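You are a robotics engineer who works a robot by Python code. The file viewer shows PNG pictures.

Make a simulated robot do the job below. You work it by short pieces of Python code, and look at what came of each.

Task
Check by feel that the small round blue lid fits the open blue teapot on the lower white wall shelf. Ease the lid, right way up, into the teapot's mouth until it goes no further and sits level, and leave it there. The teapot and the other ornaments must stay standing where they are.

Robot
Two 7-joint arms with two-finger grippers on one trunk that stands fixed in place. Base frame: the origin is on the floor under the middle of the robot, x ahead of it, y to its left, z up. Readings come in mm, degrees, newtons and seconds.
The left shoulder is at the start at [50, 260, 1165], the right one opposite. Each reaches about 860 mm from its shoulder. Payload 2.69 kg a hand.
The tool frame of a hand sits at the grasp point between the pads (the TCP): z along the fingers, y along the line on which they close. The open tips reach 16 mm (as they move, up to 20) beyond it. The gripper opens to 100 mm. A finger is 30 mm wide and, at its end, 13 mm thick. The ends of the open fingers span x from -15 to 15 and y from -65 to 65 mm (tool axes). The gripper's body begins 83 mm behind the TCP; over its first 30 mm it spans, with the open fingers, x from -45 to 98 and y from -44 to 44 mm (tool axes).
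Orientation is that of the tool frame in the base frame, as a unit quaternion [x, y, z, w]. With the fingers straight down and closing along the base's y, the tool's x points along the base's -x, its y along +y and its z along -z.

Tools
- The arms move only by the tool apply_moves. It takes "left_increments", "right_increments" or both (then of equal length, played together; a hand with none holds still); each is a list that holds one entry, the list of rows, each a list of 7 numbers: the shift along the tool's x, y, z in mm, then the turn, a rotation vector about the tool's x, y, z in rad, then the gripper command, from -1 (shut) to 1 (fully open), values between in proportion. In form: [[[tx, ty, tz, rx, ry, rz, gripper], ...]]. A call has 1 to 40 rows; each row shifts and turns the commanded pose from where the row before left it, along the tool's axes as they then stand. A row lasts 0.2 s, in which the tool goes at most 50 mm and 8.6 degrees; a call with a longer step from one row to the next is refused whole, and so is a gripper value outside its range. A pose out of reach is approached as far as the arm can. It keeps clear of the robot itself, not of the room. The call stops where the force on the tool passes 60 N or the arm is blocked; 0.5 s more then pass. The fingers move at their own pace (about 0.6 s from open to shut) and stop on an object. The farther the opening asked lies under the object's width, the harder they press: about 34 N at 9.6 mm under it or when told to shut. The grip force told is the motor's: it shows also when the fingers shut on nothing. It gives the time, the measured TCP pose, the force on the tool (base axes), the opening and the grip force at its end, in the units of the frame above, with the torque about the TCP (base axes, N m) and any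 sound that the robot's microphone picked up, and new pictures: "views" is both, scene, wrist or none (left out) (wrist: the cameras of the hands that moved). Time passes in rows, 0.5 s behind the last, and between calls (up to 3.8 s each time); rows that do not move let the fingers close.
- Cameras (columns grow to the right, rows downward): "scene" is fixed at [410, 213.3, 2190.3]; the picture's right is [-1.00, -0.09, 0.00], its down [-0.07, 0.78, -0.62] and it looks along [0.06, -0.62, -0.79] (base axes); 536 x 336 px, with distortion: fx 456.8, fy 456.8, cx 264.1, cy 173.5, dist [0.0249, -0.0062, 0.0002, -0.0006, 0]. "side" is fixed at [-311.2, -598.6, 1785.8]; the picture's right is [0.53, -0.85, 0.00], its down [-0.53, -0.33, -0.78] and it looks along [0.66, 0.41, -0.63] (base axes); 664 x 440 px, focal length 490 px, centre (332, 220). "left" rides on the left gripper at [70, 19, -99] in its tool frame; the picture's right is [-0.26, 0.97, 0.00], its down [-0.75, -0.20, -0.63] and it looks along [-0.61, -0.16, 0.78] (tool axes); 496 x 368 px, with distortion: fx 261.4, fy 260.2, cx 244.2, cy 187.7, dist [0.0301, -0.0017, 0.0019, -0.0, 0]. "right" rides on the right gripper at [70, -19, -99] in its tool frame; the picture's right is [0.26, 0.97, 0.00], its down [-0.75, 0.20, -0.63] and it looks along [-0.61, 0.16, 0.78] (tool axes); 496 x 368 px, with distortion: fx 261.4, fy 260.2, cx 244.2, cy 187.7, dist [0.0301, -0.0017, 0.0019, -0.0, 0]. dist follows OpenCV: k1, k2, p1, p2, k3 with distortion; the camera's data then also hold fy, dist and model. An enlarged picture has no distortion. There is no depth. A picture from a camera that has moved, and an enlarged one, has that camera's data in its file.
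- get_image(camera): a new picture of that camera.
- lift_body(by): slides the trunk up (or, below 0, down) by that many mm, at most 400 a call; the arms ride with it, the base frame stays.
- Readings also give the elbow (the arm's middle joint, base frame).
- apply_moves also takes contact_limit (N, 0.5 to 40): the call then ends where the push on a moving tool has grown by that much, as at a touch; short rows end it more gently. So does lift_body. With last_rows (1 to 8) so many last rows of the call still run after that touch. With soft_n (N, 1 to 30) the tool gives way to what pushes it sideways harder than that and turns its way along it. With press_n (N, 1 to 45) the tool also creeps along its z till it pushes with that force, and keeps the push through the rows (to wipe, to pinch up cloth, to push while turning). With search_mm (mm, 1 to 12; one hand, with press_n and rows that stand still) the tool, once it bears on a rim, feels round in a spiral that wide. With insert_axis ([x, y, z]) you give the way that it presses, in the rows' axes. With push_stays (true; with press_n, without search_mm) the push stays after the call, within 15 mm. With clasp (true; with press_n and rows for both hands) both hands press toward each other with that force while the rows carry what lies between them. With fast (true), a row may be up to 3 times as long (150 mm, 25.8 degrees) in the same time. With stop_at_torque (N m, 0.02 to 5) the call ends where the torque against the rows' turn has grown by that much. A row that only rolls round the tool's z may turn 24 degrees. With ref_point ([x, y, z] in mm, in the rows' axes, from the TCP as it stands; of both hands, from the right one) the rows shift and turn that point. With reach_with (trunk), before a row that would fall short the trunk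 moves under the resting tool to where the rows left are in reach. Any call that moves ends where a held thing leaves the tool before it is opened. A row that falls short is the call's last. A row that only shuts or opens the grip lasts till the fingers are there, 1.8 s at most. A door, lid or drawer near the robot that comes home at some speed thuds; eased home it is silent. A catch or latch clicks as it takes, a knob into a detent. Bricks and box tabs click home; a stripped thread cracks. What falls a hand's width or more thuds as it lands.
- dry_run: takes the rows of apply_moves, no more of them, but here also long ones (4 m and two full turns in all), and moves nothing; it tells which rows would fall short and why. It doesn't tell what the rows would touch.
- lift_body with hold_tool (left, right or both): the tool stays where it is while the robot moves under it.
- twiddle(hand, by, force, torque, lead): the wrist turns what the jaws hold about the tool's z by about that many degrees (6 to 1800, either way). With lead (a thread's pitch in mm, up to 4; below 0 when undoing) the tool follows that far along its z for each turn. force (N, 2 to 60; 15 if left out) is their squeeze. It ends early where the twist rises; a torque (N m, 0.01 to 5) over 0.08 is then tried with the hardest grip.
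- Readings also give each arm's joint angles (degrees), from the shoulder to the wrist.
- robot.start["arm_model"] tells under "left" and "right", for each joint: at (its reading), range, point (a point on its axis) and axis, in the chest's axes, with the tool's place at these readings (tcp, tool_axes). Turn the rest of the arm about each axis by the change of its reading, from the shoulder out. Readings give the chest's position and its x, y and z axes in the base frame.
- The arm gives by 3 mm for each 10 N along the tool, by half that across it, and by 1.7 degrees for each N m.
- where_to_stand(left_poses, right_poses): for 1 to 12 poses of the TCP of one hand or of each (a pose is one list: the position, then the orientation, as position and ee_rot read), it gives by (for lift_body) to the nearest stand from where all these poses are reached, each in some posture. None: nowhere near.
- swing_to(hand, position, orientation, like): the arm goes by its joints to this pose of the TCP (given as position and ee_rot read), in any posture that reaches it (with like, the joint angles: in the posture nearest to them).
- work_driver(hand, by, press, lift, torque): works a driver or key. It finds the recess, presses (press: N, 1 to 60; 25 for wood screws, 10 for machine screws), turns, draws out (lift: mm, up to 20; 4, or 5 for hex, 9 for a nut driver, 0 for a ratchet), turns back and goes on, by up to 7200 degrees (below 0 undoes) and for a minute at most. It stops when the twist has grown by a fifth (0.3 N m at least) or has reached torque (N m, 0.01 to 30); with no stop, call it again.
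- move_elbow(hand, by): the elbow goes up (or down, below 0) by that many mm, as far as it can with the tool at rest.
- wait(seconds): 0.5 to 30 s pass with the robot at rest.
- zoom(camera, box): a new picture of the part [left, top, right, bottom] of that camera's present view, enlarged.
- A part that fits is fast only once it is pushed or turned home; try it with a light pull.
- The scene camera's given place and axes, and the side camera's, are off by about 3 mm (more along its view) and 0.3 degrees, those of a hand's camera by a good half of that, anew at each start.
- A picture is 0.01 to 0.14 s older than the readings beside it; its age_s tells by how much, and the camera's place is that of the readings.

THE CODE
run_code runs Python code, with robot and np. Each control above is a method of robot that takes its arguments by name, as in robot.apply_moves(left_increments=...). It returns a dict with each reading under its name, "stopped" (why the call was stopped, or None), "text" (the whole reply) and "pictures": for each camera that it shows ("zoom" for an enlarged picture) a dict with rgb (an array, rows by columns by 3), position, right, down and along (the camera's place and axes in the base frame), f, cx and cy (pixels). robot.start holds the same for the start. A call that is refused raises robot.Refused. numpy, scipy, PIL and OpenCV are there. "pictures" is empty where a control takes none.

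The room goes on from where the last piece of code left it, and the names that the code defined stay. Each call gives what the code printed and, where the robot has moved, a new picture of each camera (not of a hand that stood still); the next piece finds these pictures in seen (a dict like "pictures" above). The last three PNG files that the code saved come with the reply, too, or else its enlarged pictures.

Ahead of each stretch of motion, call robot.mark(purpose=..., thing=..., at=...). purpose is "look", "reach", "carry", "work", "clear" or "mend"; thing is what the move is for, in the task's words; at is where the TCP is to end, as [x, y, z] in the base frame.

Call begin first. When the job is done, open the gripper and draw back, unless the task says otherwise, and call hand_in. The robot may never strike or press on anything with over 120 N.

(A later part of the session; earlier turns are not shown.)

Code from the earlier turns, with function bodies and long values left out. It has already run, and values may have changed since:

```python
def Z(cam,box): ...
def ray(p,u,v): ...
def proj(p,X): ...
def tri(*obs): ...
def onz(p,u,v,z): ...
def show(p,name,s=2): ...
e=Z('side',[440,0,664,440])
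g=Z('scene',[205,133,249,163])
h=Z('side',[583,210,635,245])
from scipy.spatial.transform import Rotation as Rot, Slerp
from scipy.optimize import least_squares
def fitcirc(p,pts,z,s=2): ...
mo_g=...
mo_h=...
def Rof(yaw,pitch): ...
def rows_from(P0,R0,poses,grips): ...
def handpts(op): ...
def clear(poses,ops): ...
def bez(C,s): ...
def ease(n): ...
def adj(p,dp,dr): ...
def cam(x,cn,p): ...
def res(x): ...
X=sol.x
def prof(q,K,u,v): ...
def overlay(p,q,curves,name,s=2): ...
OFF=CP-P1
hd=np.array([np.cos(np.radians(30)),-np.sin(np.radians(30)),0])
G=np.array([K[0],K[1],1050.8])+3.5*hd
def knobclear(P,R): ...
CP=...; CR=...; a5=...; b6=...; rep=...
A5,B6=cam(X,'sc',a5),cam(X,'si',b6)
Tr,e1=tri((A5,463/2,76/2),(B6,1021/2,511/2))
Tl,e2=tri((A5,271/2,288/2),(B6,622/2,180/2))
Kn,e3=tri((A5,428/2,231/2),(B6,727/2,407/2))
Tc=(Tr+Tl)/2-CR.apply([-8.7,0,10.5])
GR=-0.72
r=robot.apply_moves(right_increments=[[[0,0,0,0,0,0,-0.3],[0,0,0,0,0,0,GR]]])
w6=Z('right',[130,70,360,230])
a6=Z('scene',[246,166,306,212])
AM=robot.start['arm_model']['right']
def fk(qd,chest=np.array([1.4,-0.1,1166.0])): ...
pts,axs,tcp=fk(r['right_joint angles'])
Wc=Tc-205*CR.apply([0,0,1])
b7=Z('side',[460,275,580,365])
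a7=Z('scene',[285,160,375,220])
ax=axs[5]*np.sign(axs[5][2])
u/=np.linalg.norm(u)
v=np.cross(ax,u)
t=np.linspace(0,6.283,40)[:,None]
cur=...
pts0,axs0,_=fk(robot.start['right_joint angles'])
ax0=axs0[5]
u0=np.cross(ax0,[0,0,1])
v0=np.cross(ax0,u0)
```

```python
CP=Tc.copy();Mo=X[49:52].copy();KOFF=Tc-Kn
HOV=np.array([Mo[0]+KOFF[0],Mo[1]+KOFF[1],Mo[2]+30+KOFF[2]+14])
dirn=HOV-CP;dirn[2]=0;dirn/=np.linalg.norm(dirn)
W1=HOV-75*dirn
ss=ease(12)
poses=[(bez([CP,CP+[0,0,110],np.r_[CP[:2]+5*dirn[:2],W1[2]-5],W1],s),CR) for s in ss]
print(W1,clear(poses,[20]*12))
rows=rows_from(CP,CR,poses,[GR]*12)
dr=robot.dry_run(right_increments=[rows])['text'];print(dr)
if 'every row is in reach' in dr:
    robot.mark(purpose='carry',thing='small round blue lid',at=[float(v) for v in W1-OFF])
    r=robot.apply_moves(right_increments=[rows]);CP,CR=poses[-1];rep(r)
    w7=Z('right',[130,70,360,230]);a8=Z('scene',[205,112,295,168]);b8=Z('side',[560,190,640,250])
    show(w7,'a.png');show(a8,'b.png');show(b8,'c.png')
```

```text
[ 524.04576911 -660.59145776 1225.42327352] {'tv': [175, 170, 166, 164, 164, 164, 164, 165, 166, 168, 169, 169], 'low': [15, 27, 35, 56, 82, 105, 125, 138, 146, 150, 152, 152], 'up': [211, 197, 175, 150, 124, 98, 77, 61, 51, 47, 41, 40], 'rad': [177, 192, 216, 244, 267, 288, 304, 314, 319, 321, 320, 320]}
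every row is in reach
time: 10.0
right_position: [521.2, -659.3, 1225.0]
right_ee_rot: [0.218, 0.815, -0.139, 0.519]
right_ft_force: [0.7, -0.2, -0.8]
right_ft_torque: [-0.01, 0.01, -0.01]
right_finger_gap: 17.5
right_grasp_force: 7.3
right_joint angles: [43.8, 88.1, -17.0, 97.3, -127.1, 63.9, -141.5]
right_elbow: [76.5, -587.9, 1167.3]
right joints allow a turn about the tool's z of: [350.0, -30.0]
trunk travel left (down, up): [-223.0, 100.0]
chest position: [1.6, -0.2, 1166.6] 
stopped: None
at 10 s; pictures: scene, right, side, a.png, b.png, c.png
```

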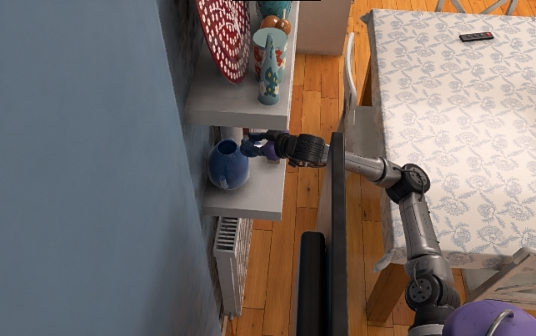

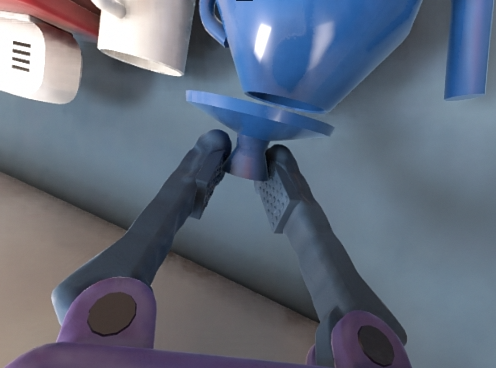

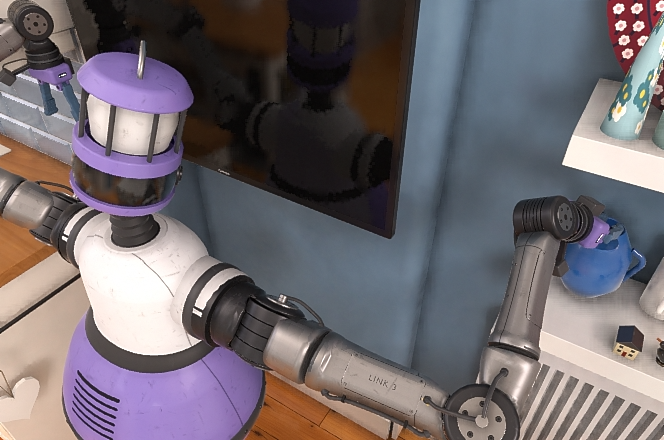

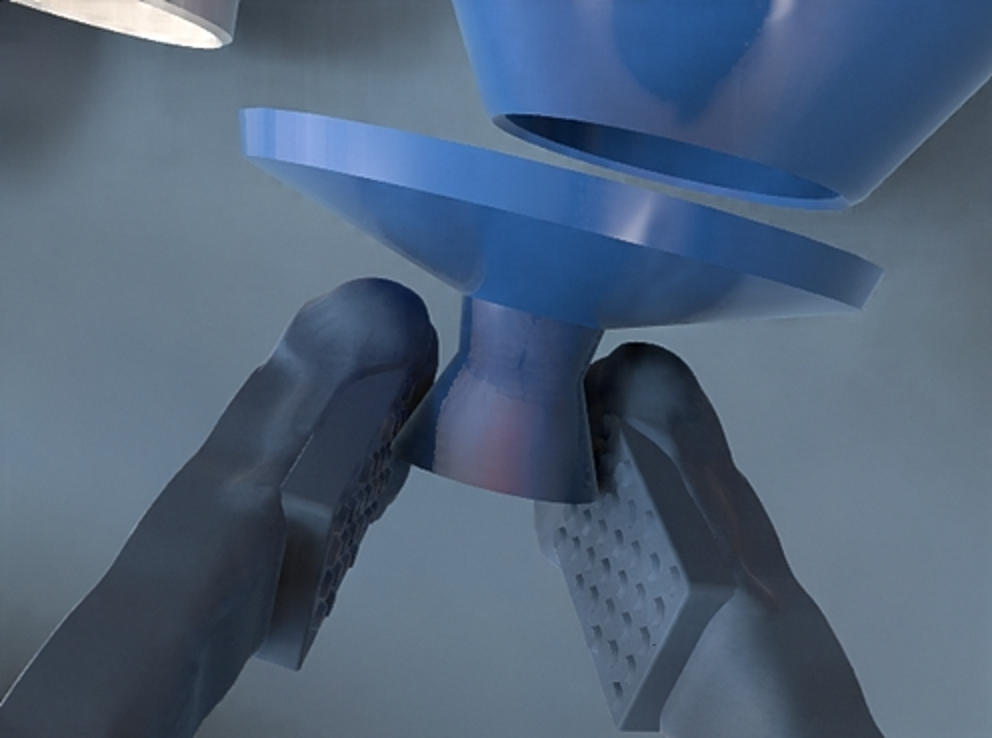

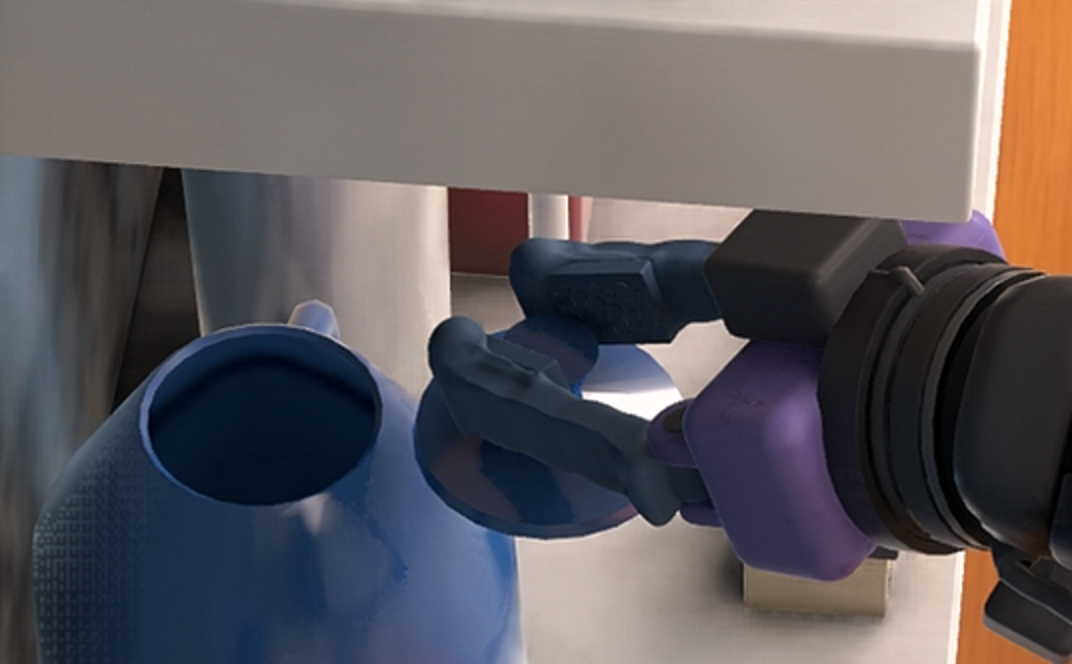

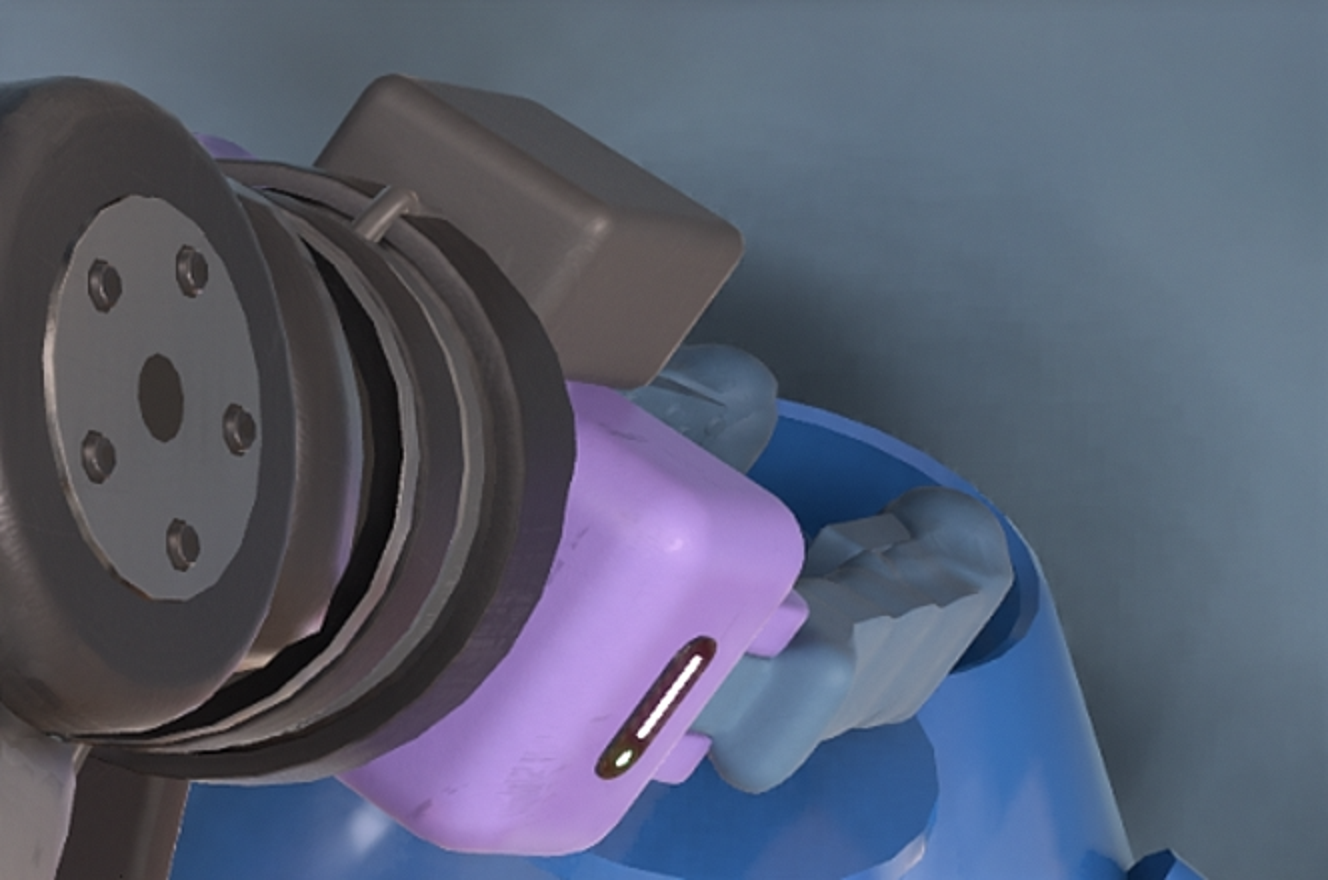

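```python
def hcam(p,Rh):return adj(p,Rh.apply(X[12:15]),Rh.apply(X[15:18]))
def circle(C,rad,n=720):
    t=np.linspace(0,2*np.pi,n);return np.array(C)+rad*np.stack([np.cos(t),np.sin(t),0*t],1)
def cres(q,C,rad,pts):
    U=proj(q,circle(C,rad));dep=(C-q['position'])@q['along'];o=[]
    for u,v in pts:
        dd=U-[u/2,v/2];j=min(np.argmin((dd**2).sum(1)),718);T=U[j+1]-U[j];T/=np.linalg.norm(T)
        o.append((dd[j,0]*T[1]-dd[j,1]*T[0])*dep/q['f'])
    return o
Rh=Rot.from_quat(r['right_ee_rot']);W7=hcam(w7,Rh);A8=cam(X,'sc',a8);B8=cam(X,'si',b8)
lw=[(241,110),(300,110),(400,127),(500,151),(600,176),(700,204),(800,237),(884,270)]
mw=[(492,118),(540,145),(600,166),(700,192),(800,208),(853,205),(540,114),(620,126),(700,146),(780,170)]
la=[(415,445),(430,483),(475,521),(555,538),(610,528)]
lb=[(700,878),(800,886),(915,862),(937,805)][2:]
ma=[(139,415),(160,365),(265,323),(350,348),(382,405),(355,470),(260,505),(170,476)]
def rs(x):
    L,Mm,dp=x[0:3],x[3:6],x[6:9];q=adj(W7,dp,np.zeros(3))
    return np.r_[cres(q,L,x[9],lw),cres(q,Mm,x[10],mw),cres(A8,L,x[9],la),cres(A8,Mm,x[10],ma),cres(cam(X,'sc',g),Mm,x[10],mo_g),cres(cam(X,'si',h),Mm,x[10],mo_h),dp*0.1,(x[9]-33.45)*2]
L0=CP-KOFF-[0,0,30]
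s2=least_squares(rs,np.r_[L0,Mo,0,0,0,33.5,30.3]);print(L0,Mo);print(s2.x.round(2),np.abs(s2.fun).max())
L,Mm=s2.x[:3],s2.x[3:6];print('mouth-lid',Mm-L,'dead reckoning',Mo-L0)
q=adj(W7,s2.x[6:9],np.zeros(3))
cur=[(circle(L,s2.x[9]),(255,255,0)),(circle(L+[0,0,30],11.7),(255,255,0)),(circle(Mm,s2.x[10]),(255,0,0))]
overlay(w7,q,cur,'a.png');overlay(a8,A8,cur,'b.png');overlay(b8,B8,cur,'c.png')
```

```text
[ 521.67125148 -659.13796308 1193.12065952] [ 595.90910752 -669.80289297 1179.12065952]
[ 5.21550e+02 -6.57740e+02  1.19345e+03  5.95890e+02 -6.69720e+02
  1.17922e+03  5.00000e-02 -6.20000e-01 -1.23000e+00  3.35500e+01
  3.03300e+01] 0.48714781285263614
mouth-lid [ 74.33984353 -11.97358211 -14.22871985] dead reckoning [ 74.23785605 -10.66492989 -14.        ]
at 10 s; pictures: a.png, b.png, c.png
```

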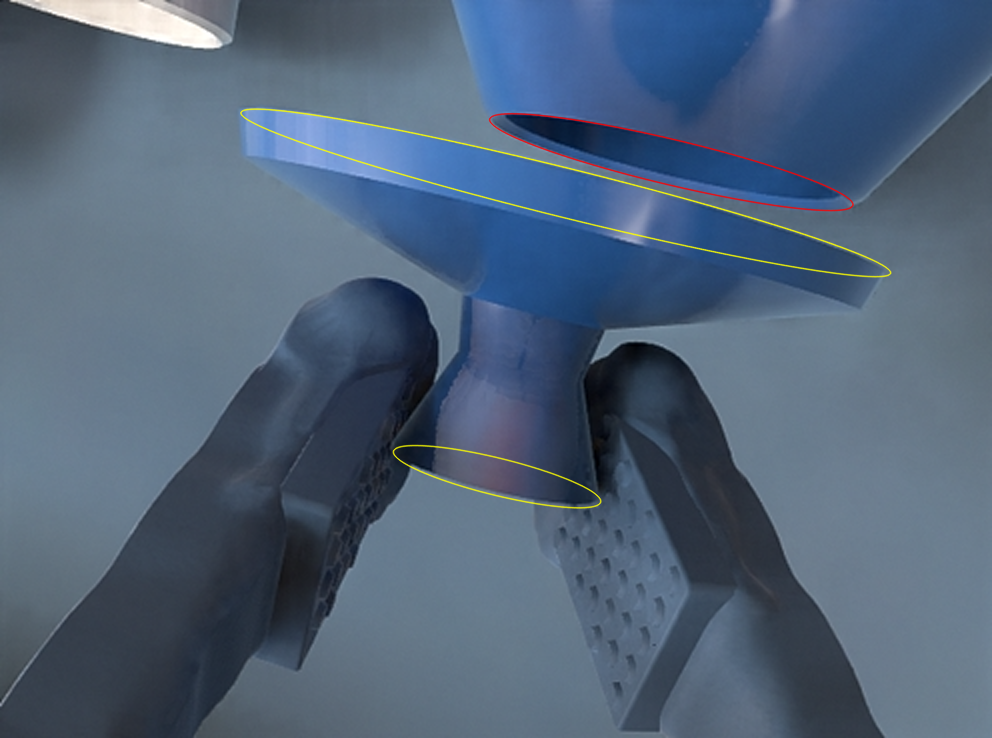

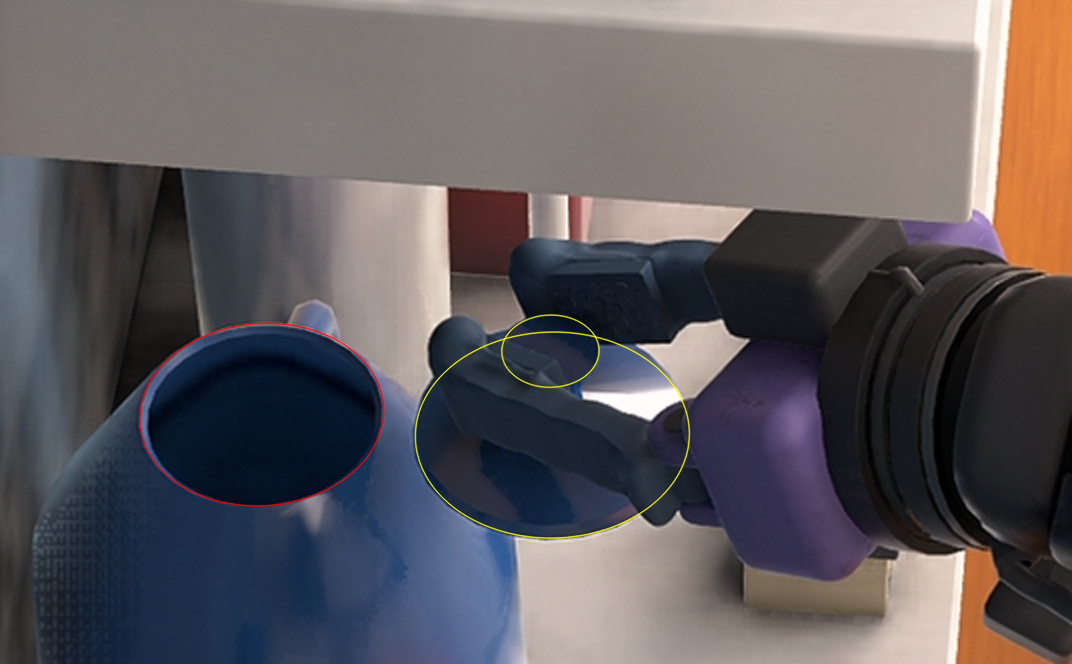

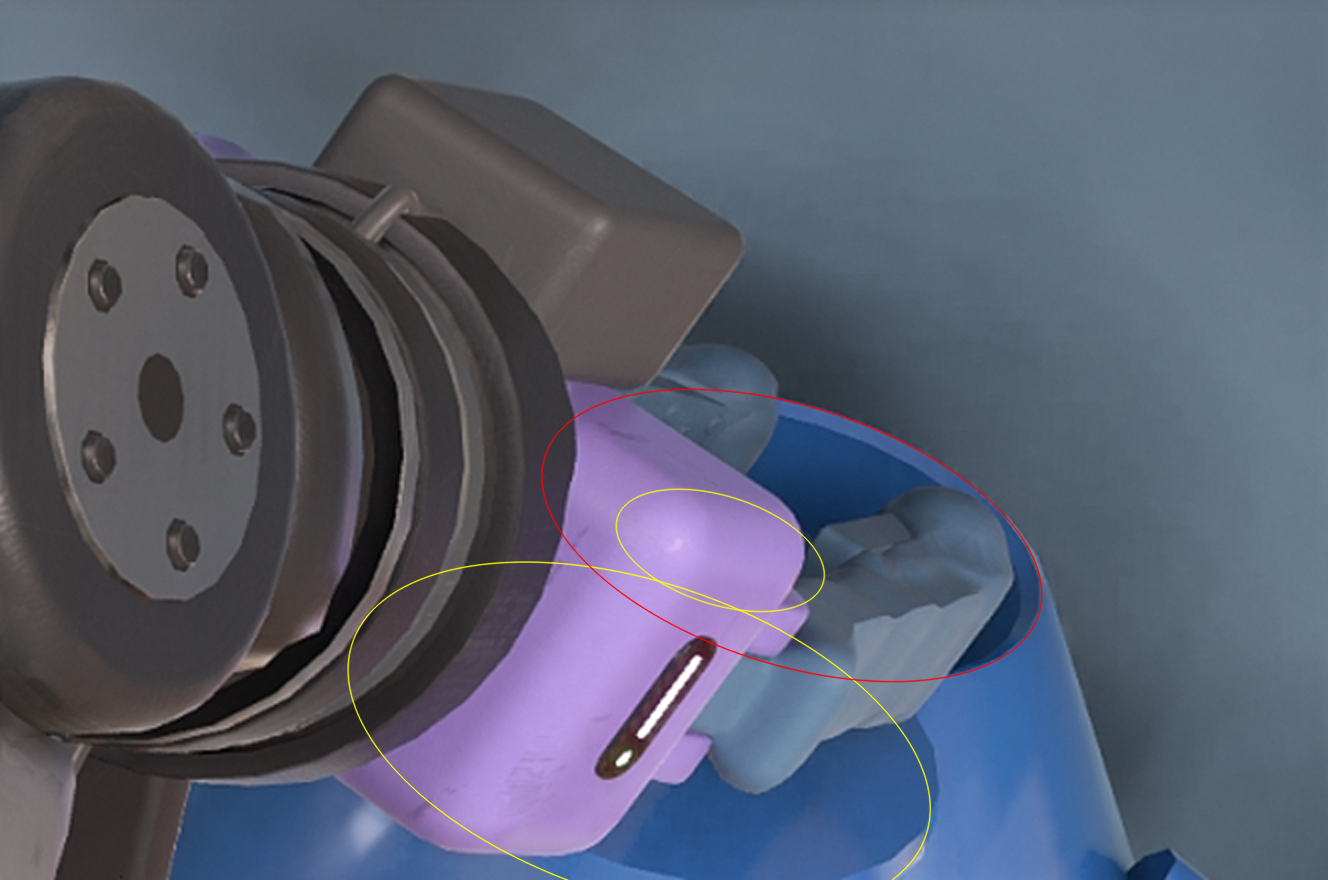

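```python
D=np.array([74.3,-11.6,-8.5]);E=CP+D
ss=ease(8);poses=[(bez([CP,CP+[0.75*D[0],0.75*D[1],0],E],s),CR) for s in ss]
rows=rows_from(CP,CR,poses,[GR]*8)
dr=robot.dry_run(right_increments=[rows])['text'];print(dr)
if 'every row is in reach' in dr:
    robot.mark(purpose='carry',thing='small round blue lid',at=[float(v) for v in np.array(r['right_position'])+D])
    r=robot.apply_moves(right_increments=[rows]);CP,CR=poses[-1];rep(r)
    w8=Z('right',[150,50,360,200]);a9=Z('scene',[205,122,261,166]);b9=Z('side',[580,200,640,245])
    L=L+D;Rh=Rot.from_quat(r['right_ee_rot'])
    cur=[(circle(L,33.5),(255,255,0)),(circle(L+[0,0,30],11.7),(255,255,0)),(circle(Mm,30.33),(255,0,0))]
    show(w8,'a.png');overlay(a9,cam(X,'sc',a9),cur,'b.png');overlay(b9,cam(X,'si',b9),cur,'c.png')
```

```text
every row is in reach
time: 11.9
right_position: [595.6, -671.4, 1216.7]
right_ee_rot: [0.217, 0.815, -0.138, 0.52]
right_ft_force: [0.2, -0.4, -0.6]
right_ft_torque: [0.03, -0.01, -0.01]
right_finger_gap: 17.5
right_grasp_force: 7.5
right_joint angles: [60.5, 67.6, -22.1, 81.6, -140.1, 68.2, -154.2]
right_elbow: [176.6, -561.2, 1115.5]
right joints allow a turn about the tool's z of: [350.0, -20.0]
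trunk travel left (down, up): [-223.0, 100.0]
chest position: [1.4, -0.1, 1166.6] 
stopped: None
at 12 s; pictures: scene, right, side, a.png, b.png, c.png
```

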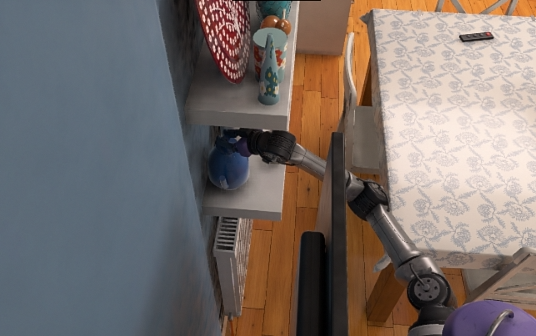

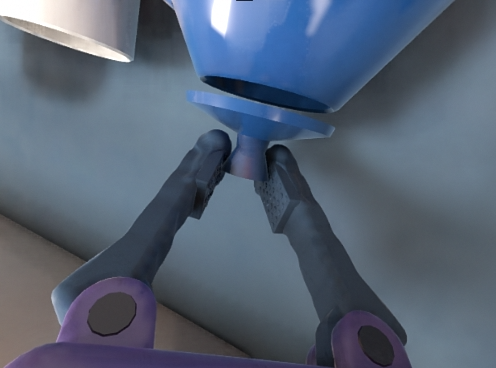

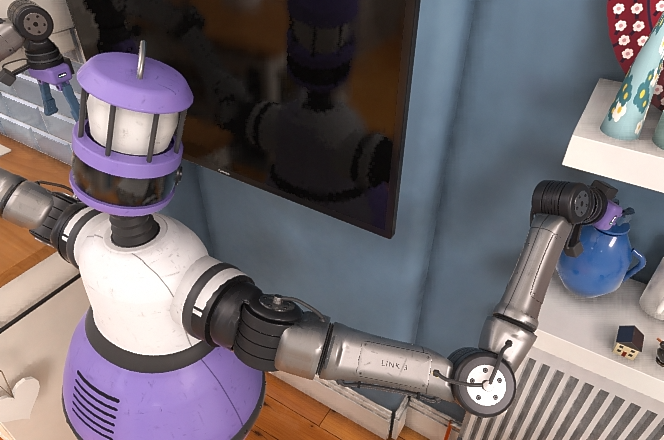

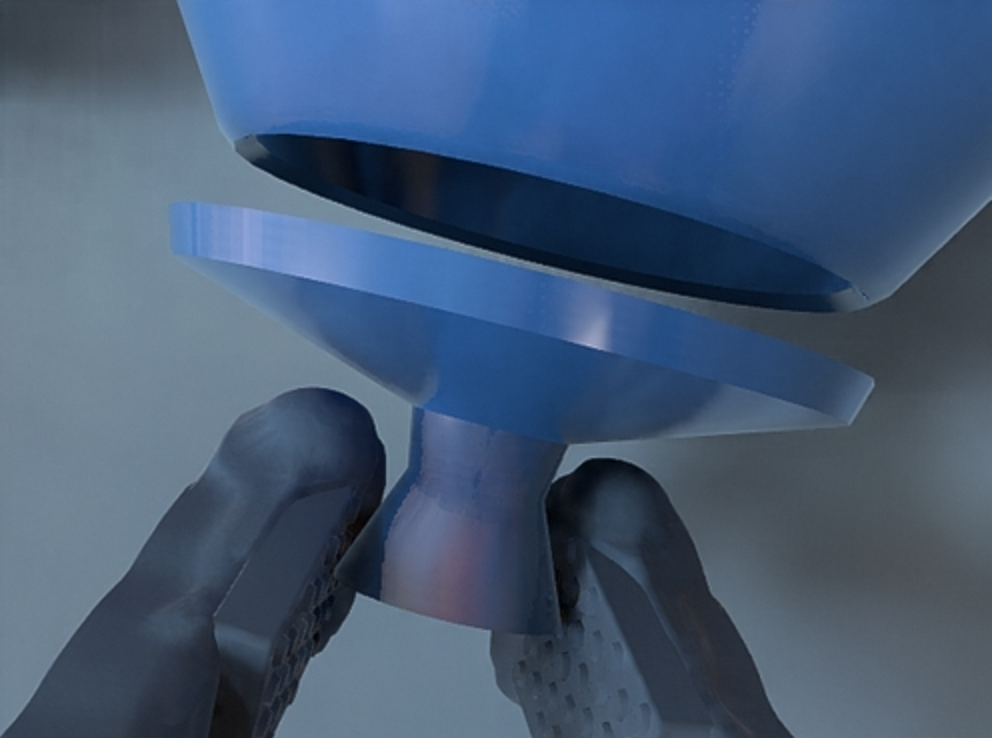

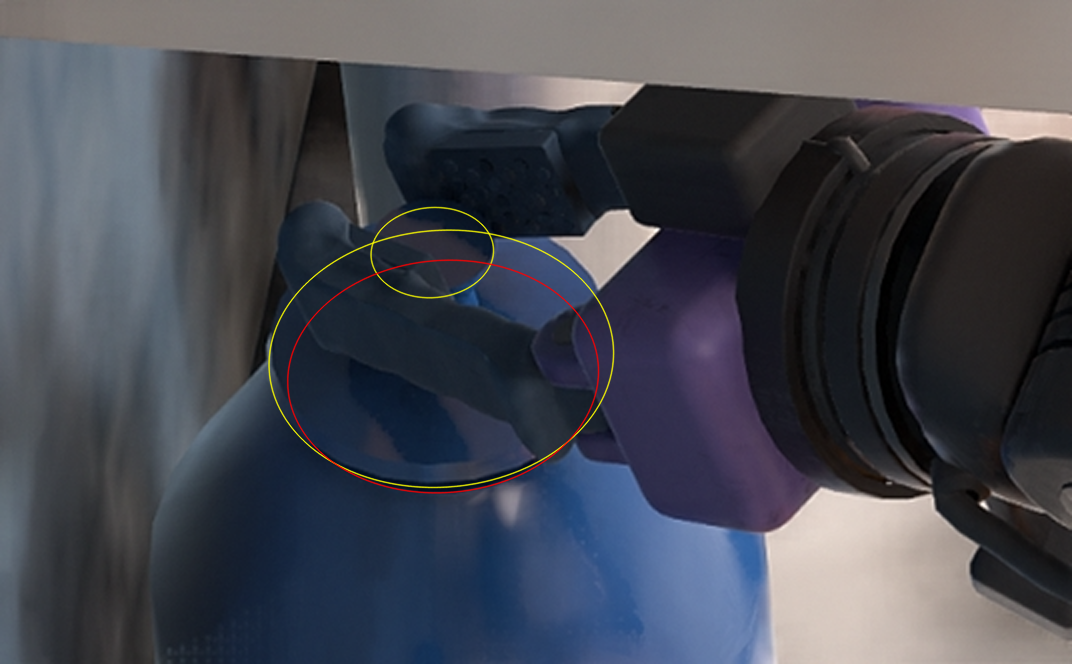

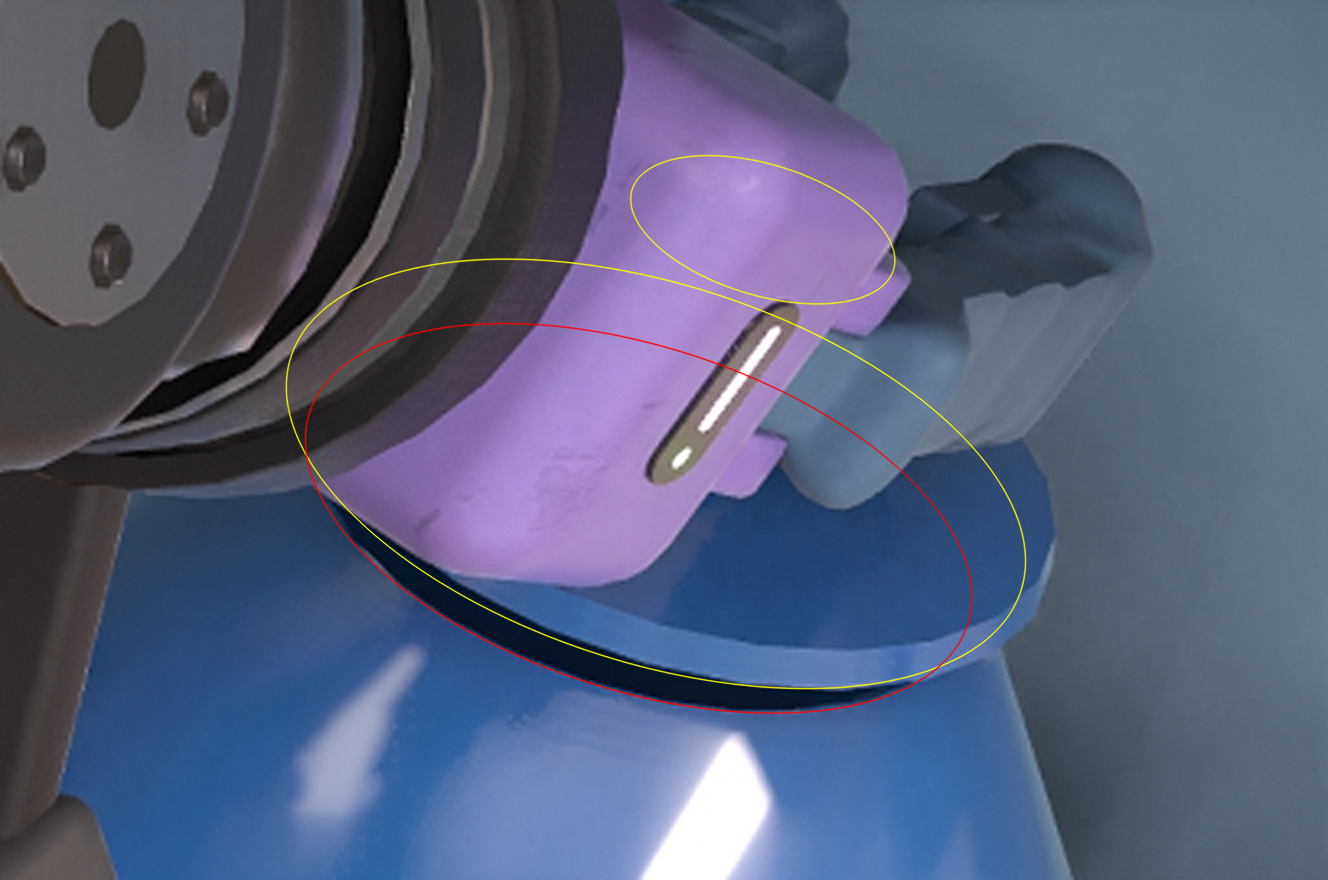

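```python
W8=hcam(w8,Rh);A9=cam(X,'sc',a9);B9=cam(X,'si',b9)
lw=[(168,205),(250,208),(400,237),(500,260),(600,286),(700,314),(800,348),(875,381)]
mw=[(233,144),(300,187),(400,226),(500,256),(600,282),(700,301),(820,312),(872,303),(300,134),(400,147),(500,167),(600,193),(700,221),(800,260)]
la=[(267,358),(330,458),(430,483),(520,468)]
lb=[(460,590),(570,640),(700,675),(820,688),(960,670),(1030,625),(1052,565)]
def rs(x):
    L,Mm,dp=x[0:3],x[3:6],x[6:9];q=adj(W8,dp,np.zeros(3))
    return np.r_[cres(q,L,x[9],lw),cres(q,Mm,x[10],mw),cres(A9,L,x[9],la),cres(B9,L,x[9],lb),cres(cam(X,'sc',g),Mm,x[10],mo_g),cres(cam(X,'si',h),Mm,x[10],mo_h),dp*0.05]
s3=least_squares(rs,np.r_[L+[0,-2,0],Mm,0,0,-1,33.5,30.3]);np.set_printoptions(suppress=True);print(s3.x.round(2),np.abs(s3.fun).max())
L,Mm=s3.x[:3],s3.x[3:6];print('mouth-lid',Mm-L)
```

```text
[ 595.8  -670.53 1185.77  595.81 -669.68 1179.28   -1.23    0.31   -0.81
   34.28   30.36] 0.44398612642463203
mouth-lid [ 0.01334772  0.85748107 -6.49252029]
at 12 s; pictures: none, as the robot has not moved
```

```python
dz=np.cumsum([1.6,1.6,1.2,0.8]+[0.6]*13);dy=np.minimum(1.1,0.45*np.arange(1,len(dz)+1))
poses=[(CP+[0,y,-z],CR) for y,z in zip(dy,dz)]
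rows=rows_from(CP,CR,poses,[GR]*len(poses))
Pb=np.array(r['right_position'])
robot.mark(purpose='work',thing="small round blue lid into the teapot's mouth",at=[float(v) for v in Pb+[0,1.1,-7]])
r=robot.apply_moves(right_increments=[rows],contact_limit=3);rep(r);print('moved',np.array(r['right_position'])-Pb)
w9=Z('right',[150,50,360,200]);a10=Z('scene',[205,122,261,166]);b10=Z('side',[580,200,640,245])
show(w9,'a.png');show(a10,'b.png');show(b10,'c.png')
```

```text
time: 14.9
right_position: [596.0, -669.9, 1208.8]
right_ee_rot: [0.218, 0.815, -0.139, 0.52]
right_ft_force: [1.0, 0.3, 0.9]
right_ft_torque: [0.04, -0.03, 0.01]
right_finger_gap: 17.5
right_grasp_force: 7.1
right_joint angles: [58.8, 68.2, -22.1, 82.5, -140.0, 67.3, -152.8]
right_elbow: [170.1, -564.4, 1114.5]
right joints allow a turn about the tool's z of: [350.0, -20.0]
trunk travel left (down, up): [-223.0, 99.0]
chest position: [1.4, -0.0, 1166.6]
stopped in row 13 (right hand): the force on the tool changed by as much as was asked; the commanded pose now lies on the row's line, as far along as the tool got 
stopped: stopped in row 13 (right hand): the force on the tool changed by as much as was asked; the commanded pose now lies on the row's line, as far along as the tool got
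moved [ 0.4  1.5 -7.9]
at 15 s; pictures: scene, right, side, a.png, b.png, c.png
```

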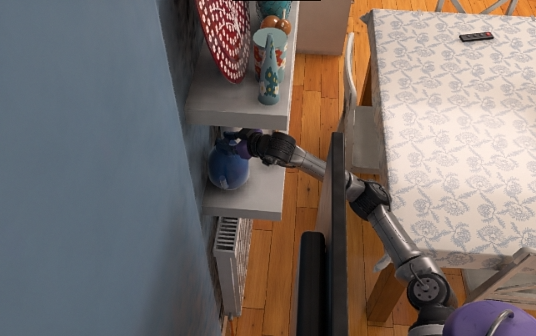

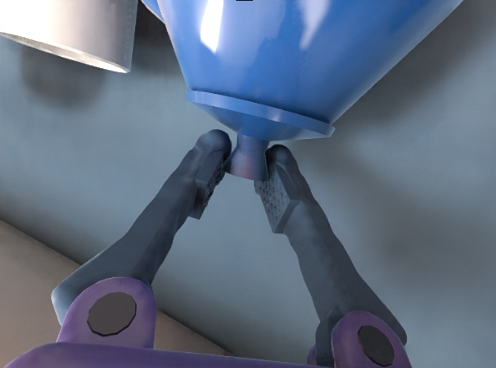

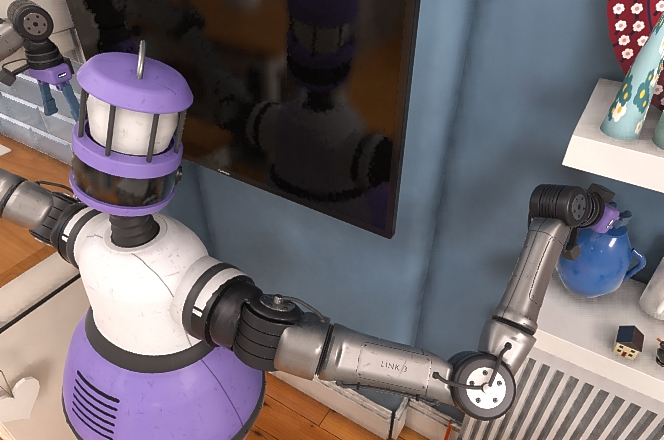

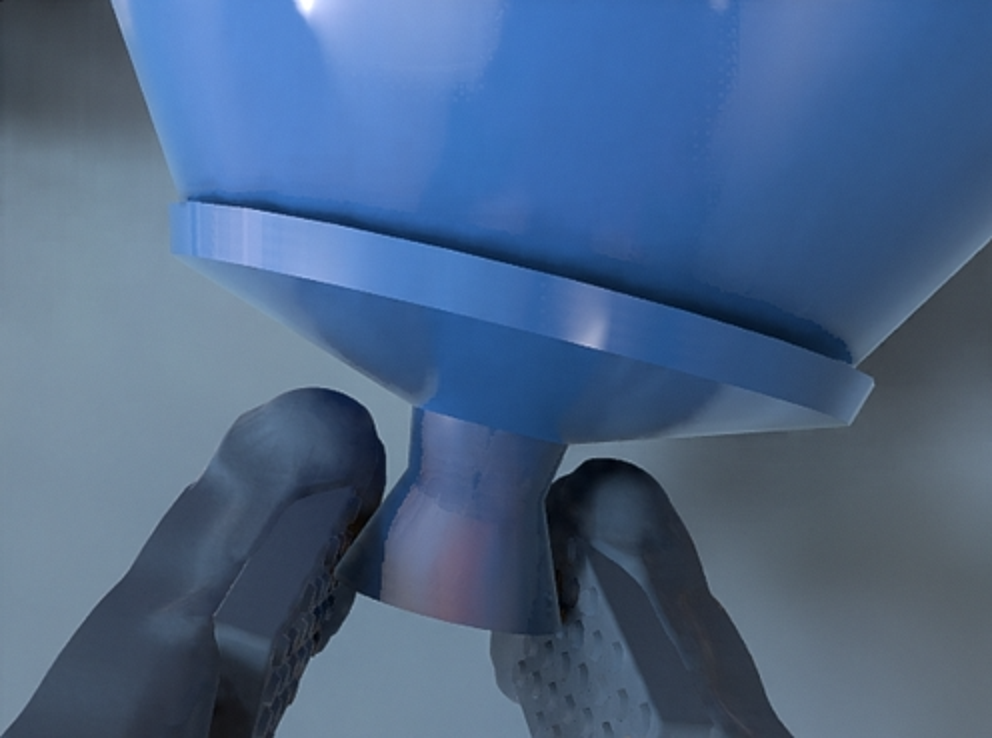

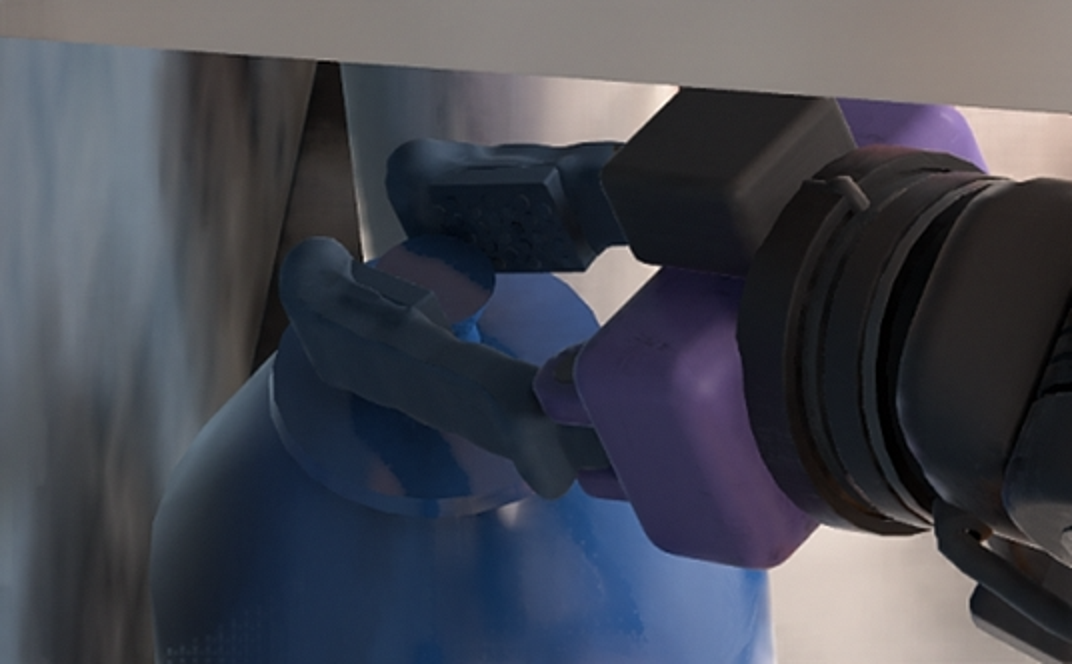

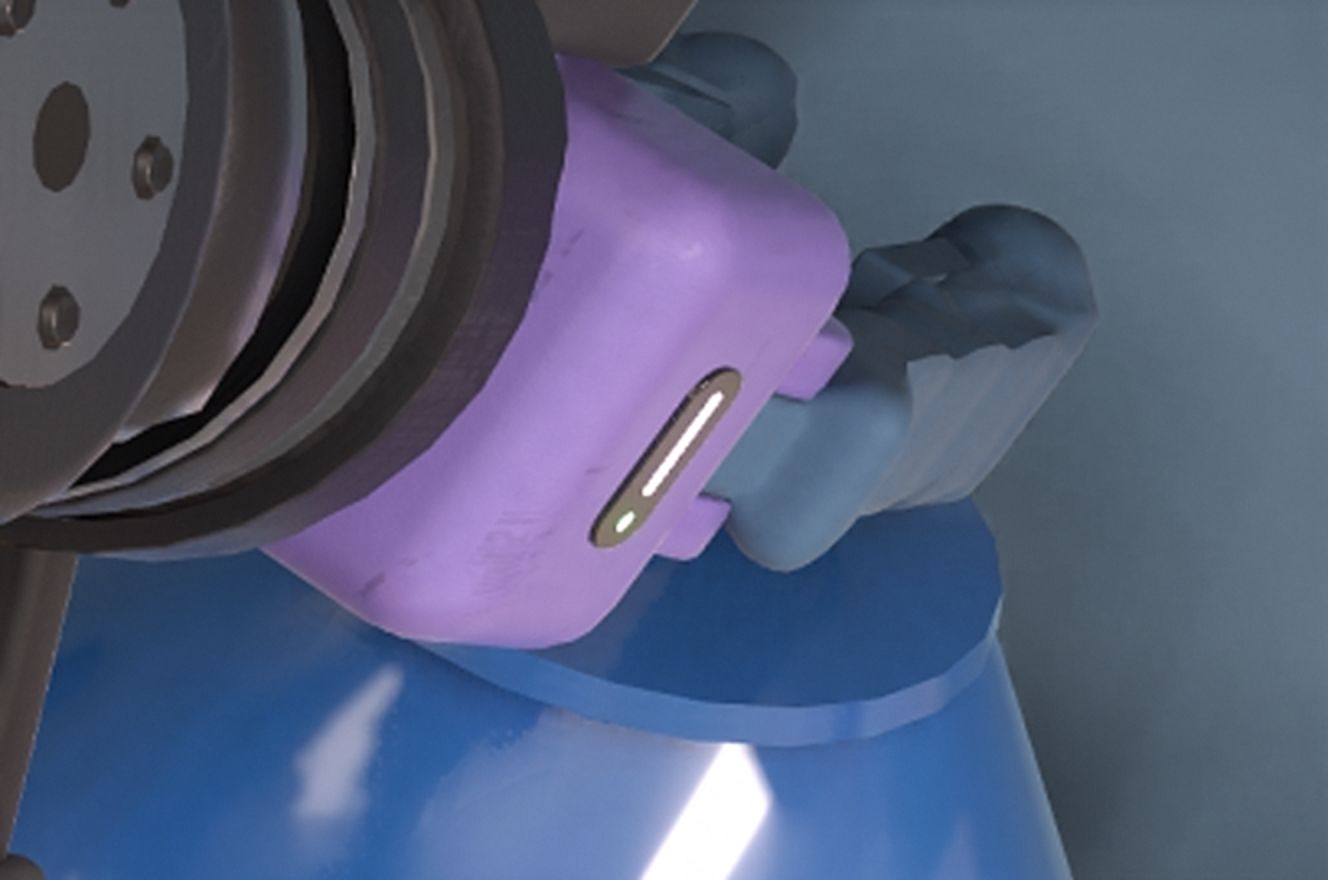

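```python
Pc=np.array(r['right_position']);dn=CR.inv().apply([0,0,-0.4])
robot.mark(purpose='work',thing="small round blue lid into the teapot's mouth",at=[float(v) for v in Pc+[0,0,-0.5]])
r=robot.apply_moves(right_increments=[[[*map(float,dn),0,0,0,GR]]*3+[[0,0,0,0,0,0,GR]]*3],contact_limit=7);rep(r);print('moved',np.array(r['right_position'])-Pc)
w10=Z('right',[150,50,360,200]);a11=Z('scene',[205,122,261,166]);b11=Z('side',[580,200,640,245])
Ls=Mm+[0,0,-1.2]
cur=[(circle(Ls,34.1),(255,255,0)),(circle(Ls+[0,0,30],11.8),(255,255,0))]
show(w10,'a.png');overlay(a11,cam(X,'sc',a11),cur,'b.png');overlay(b11,cam(X,'si',b11),cur,'c.png')
```

```text
time: 16.2
right_position: [596.1, -669.6, 1208.8]
right_ee_rot: [0.218, 0.813, -0.14, 0.521]
right_ft_force: [1.2, -0.3, 3.8]
right_mean force: [1.47, -0.71, 3.98]
right_ft_torque: [-0.04, -0.02, 0.01]
right_finger_gap: 17.5
right_grasp_force: 7.5
right_joint angles: [58.6, 68.3, -22.1, 82.6, -140.1, 67.1, -152.7]
right_elbow: [170.1, -564.4, 1114.5]
right joints allow a turn about the tool's z of: [350.0, -20.0]
trunk travel left (down, up): [-223.0, 99.0]
chest position: [1.2, 0.2, 1166.7] 
stopped: None
moved [0.1 0.3 0. ]
at 16 s; pictures: scene, side, a.png, b.png, c.png
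```

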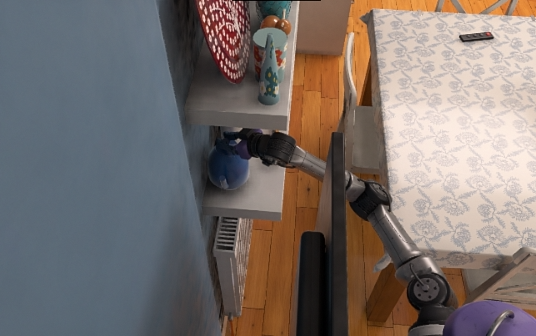

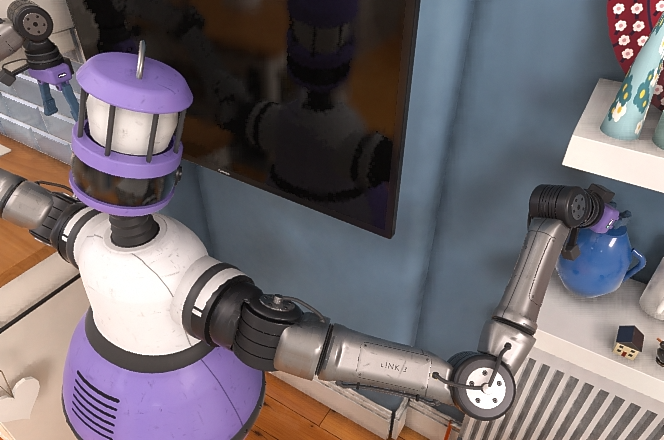

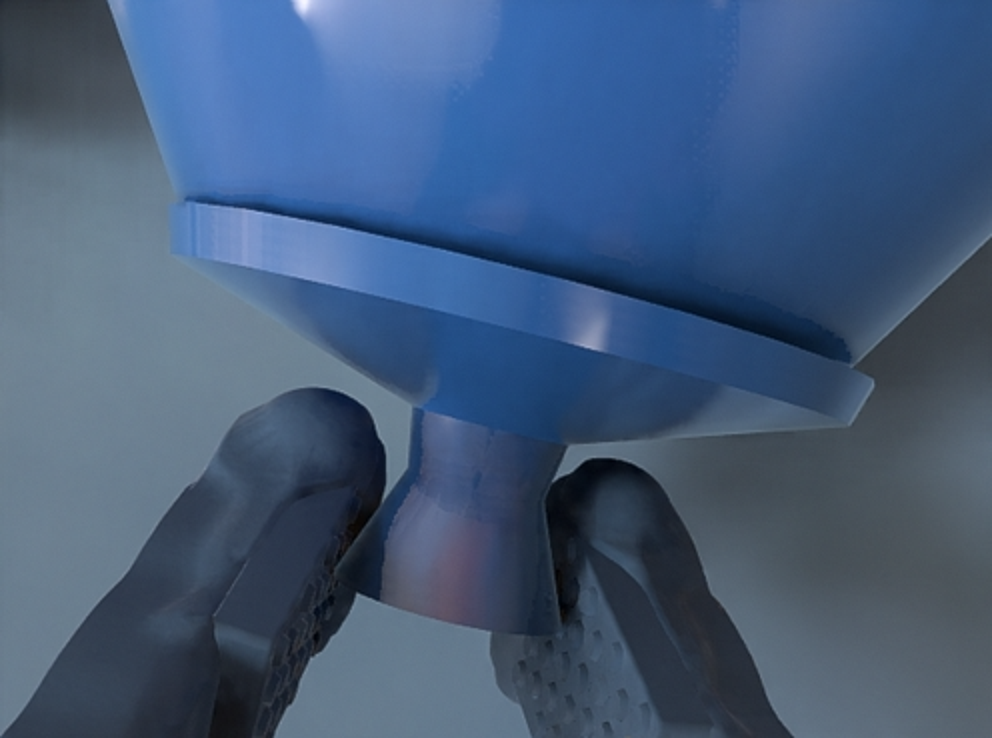

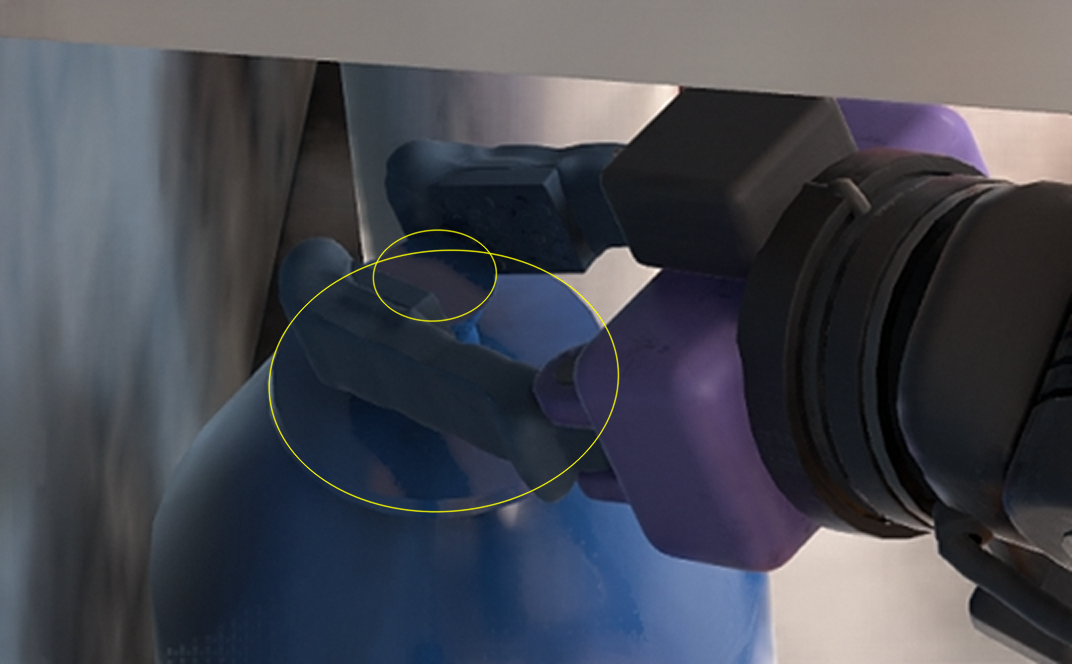

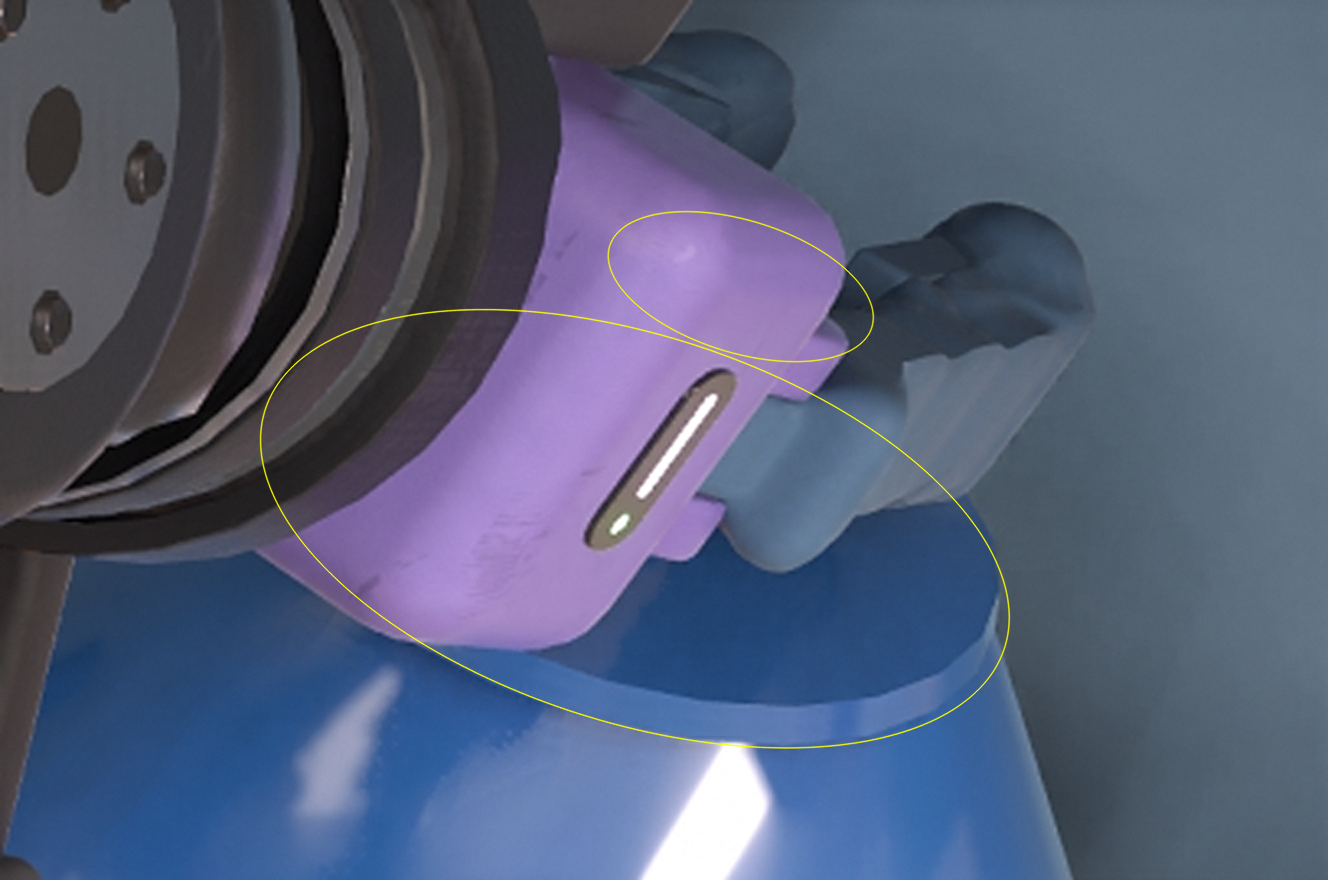

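```python
CP=np.array(r['right_position'])+OFF
E=CP-180*hd+[0,0,12]
st=CP+[0,0,1.0]
poses=[(CP+[0,0,0.7],CR),(st,CR),(st,CR)]+[(bez([st,st-30*hd+[0,0,10],E],s),CR) for s in ease(10)]
grips=[-0.55,-0.25,0.1]+[0.1]*10
rows=rows_from(CP,CR,poses,grips)
print(clear(poses,[55]*13))
dr=robot.dry_run(right_increments=[rows])['text'];print(dr)
if 'every row is in reach' in dr:
    robot.mark(purpose='clear',thing='small round blue lid',at=[float(v) for v in E-OFF])
    r=robot.apply_moves(right_increments=[rows]);rep(r)
    w11=Z('right',[215,60,335,150]);a12=Z('scene',[205,130,253,166]);b12=Z('side',[580,203,640,245])
    show(w11,'a.png');overlay(a12,cam(X,'sc',a12),cur,'b.png');overlay(b12,cam(X,'si',b12),cur,'c.png')
```

```text
{'tv': [177, 177, 177, 177, 174, 169, 160, 147, 132, 116, 107, 105, 105], 'low': [138, 139, 139, 139, 140, 142, 144, 146, 150, 157, 166, 174, 178], 'up': [31, 30, 30, 31, 33, 36, 40, 51, 60, 68, 79, 86, 89], 'rad': [297, 298, 298, 298, 300, 302, 305, 310, 317, 326, 336, 344, 346]}
every row is in reach
time: 20.4
right_position: [440.2, -578.6, 1219.9]
right_ee_rot: [0.217, 0.815, -0.139, 0.519]
right_ft_force: [0.9, 0.3, 0.1]
right_ft_torque: [-0.03, -0.01, 0.0]
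right_finger_gap: 55.0
right_grasp_force: 0.0
right_joint angles: [47.7, 113.0, -31.4, 121.8, -121.0, 56.8, -117.9]
right_elbow: [-26.2, -568.9, 1256.2]
right joints allow a turn about the tool's z of: [300.0, -90.0]
trunk travel left (down, up): [-223.0, 99.0]
chest position: [1.4, -0.2, 1166.6] 
stopped: None
at 20 s; pictures: scene, right, side, a.png, b.png, c.png
```

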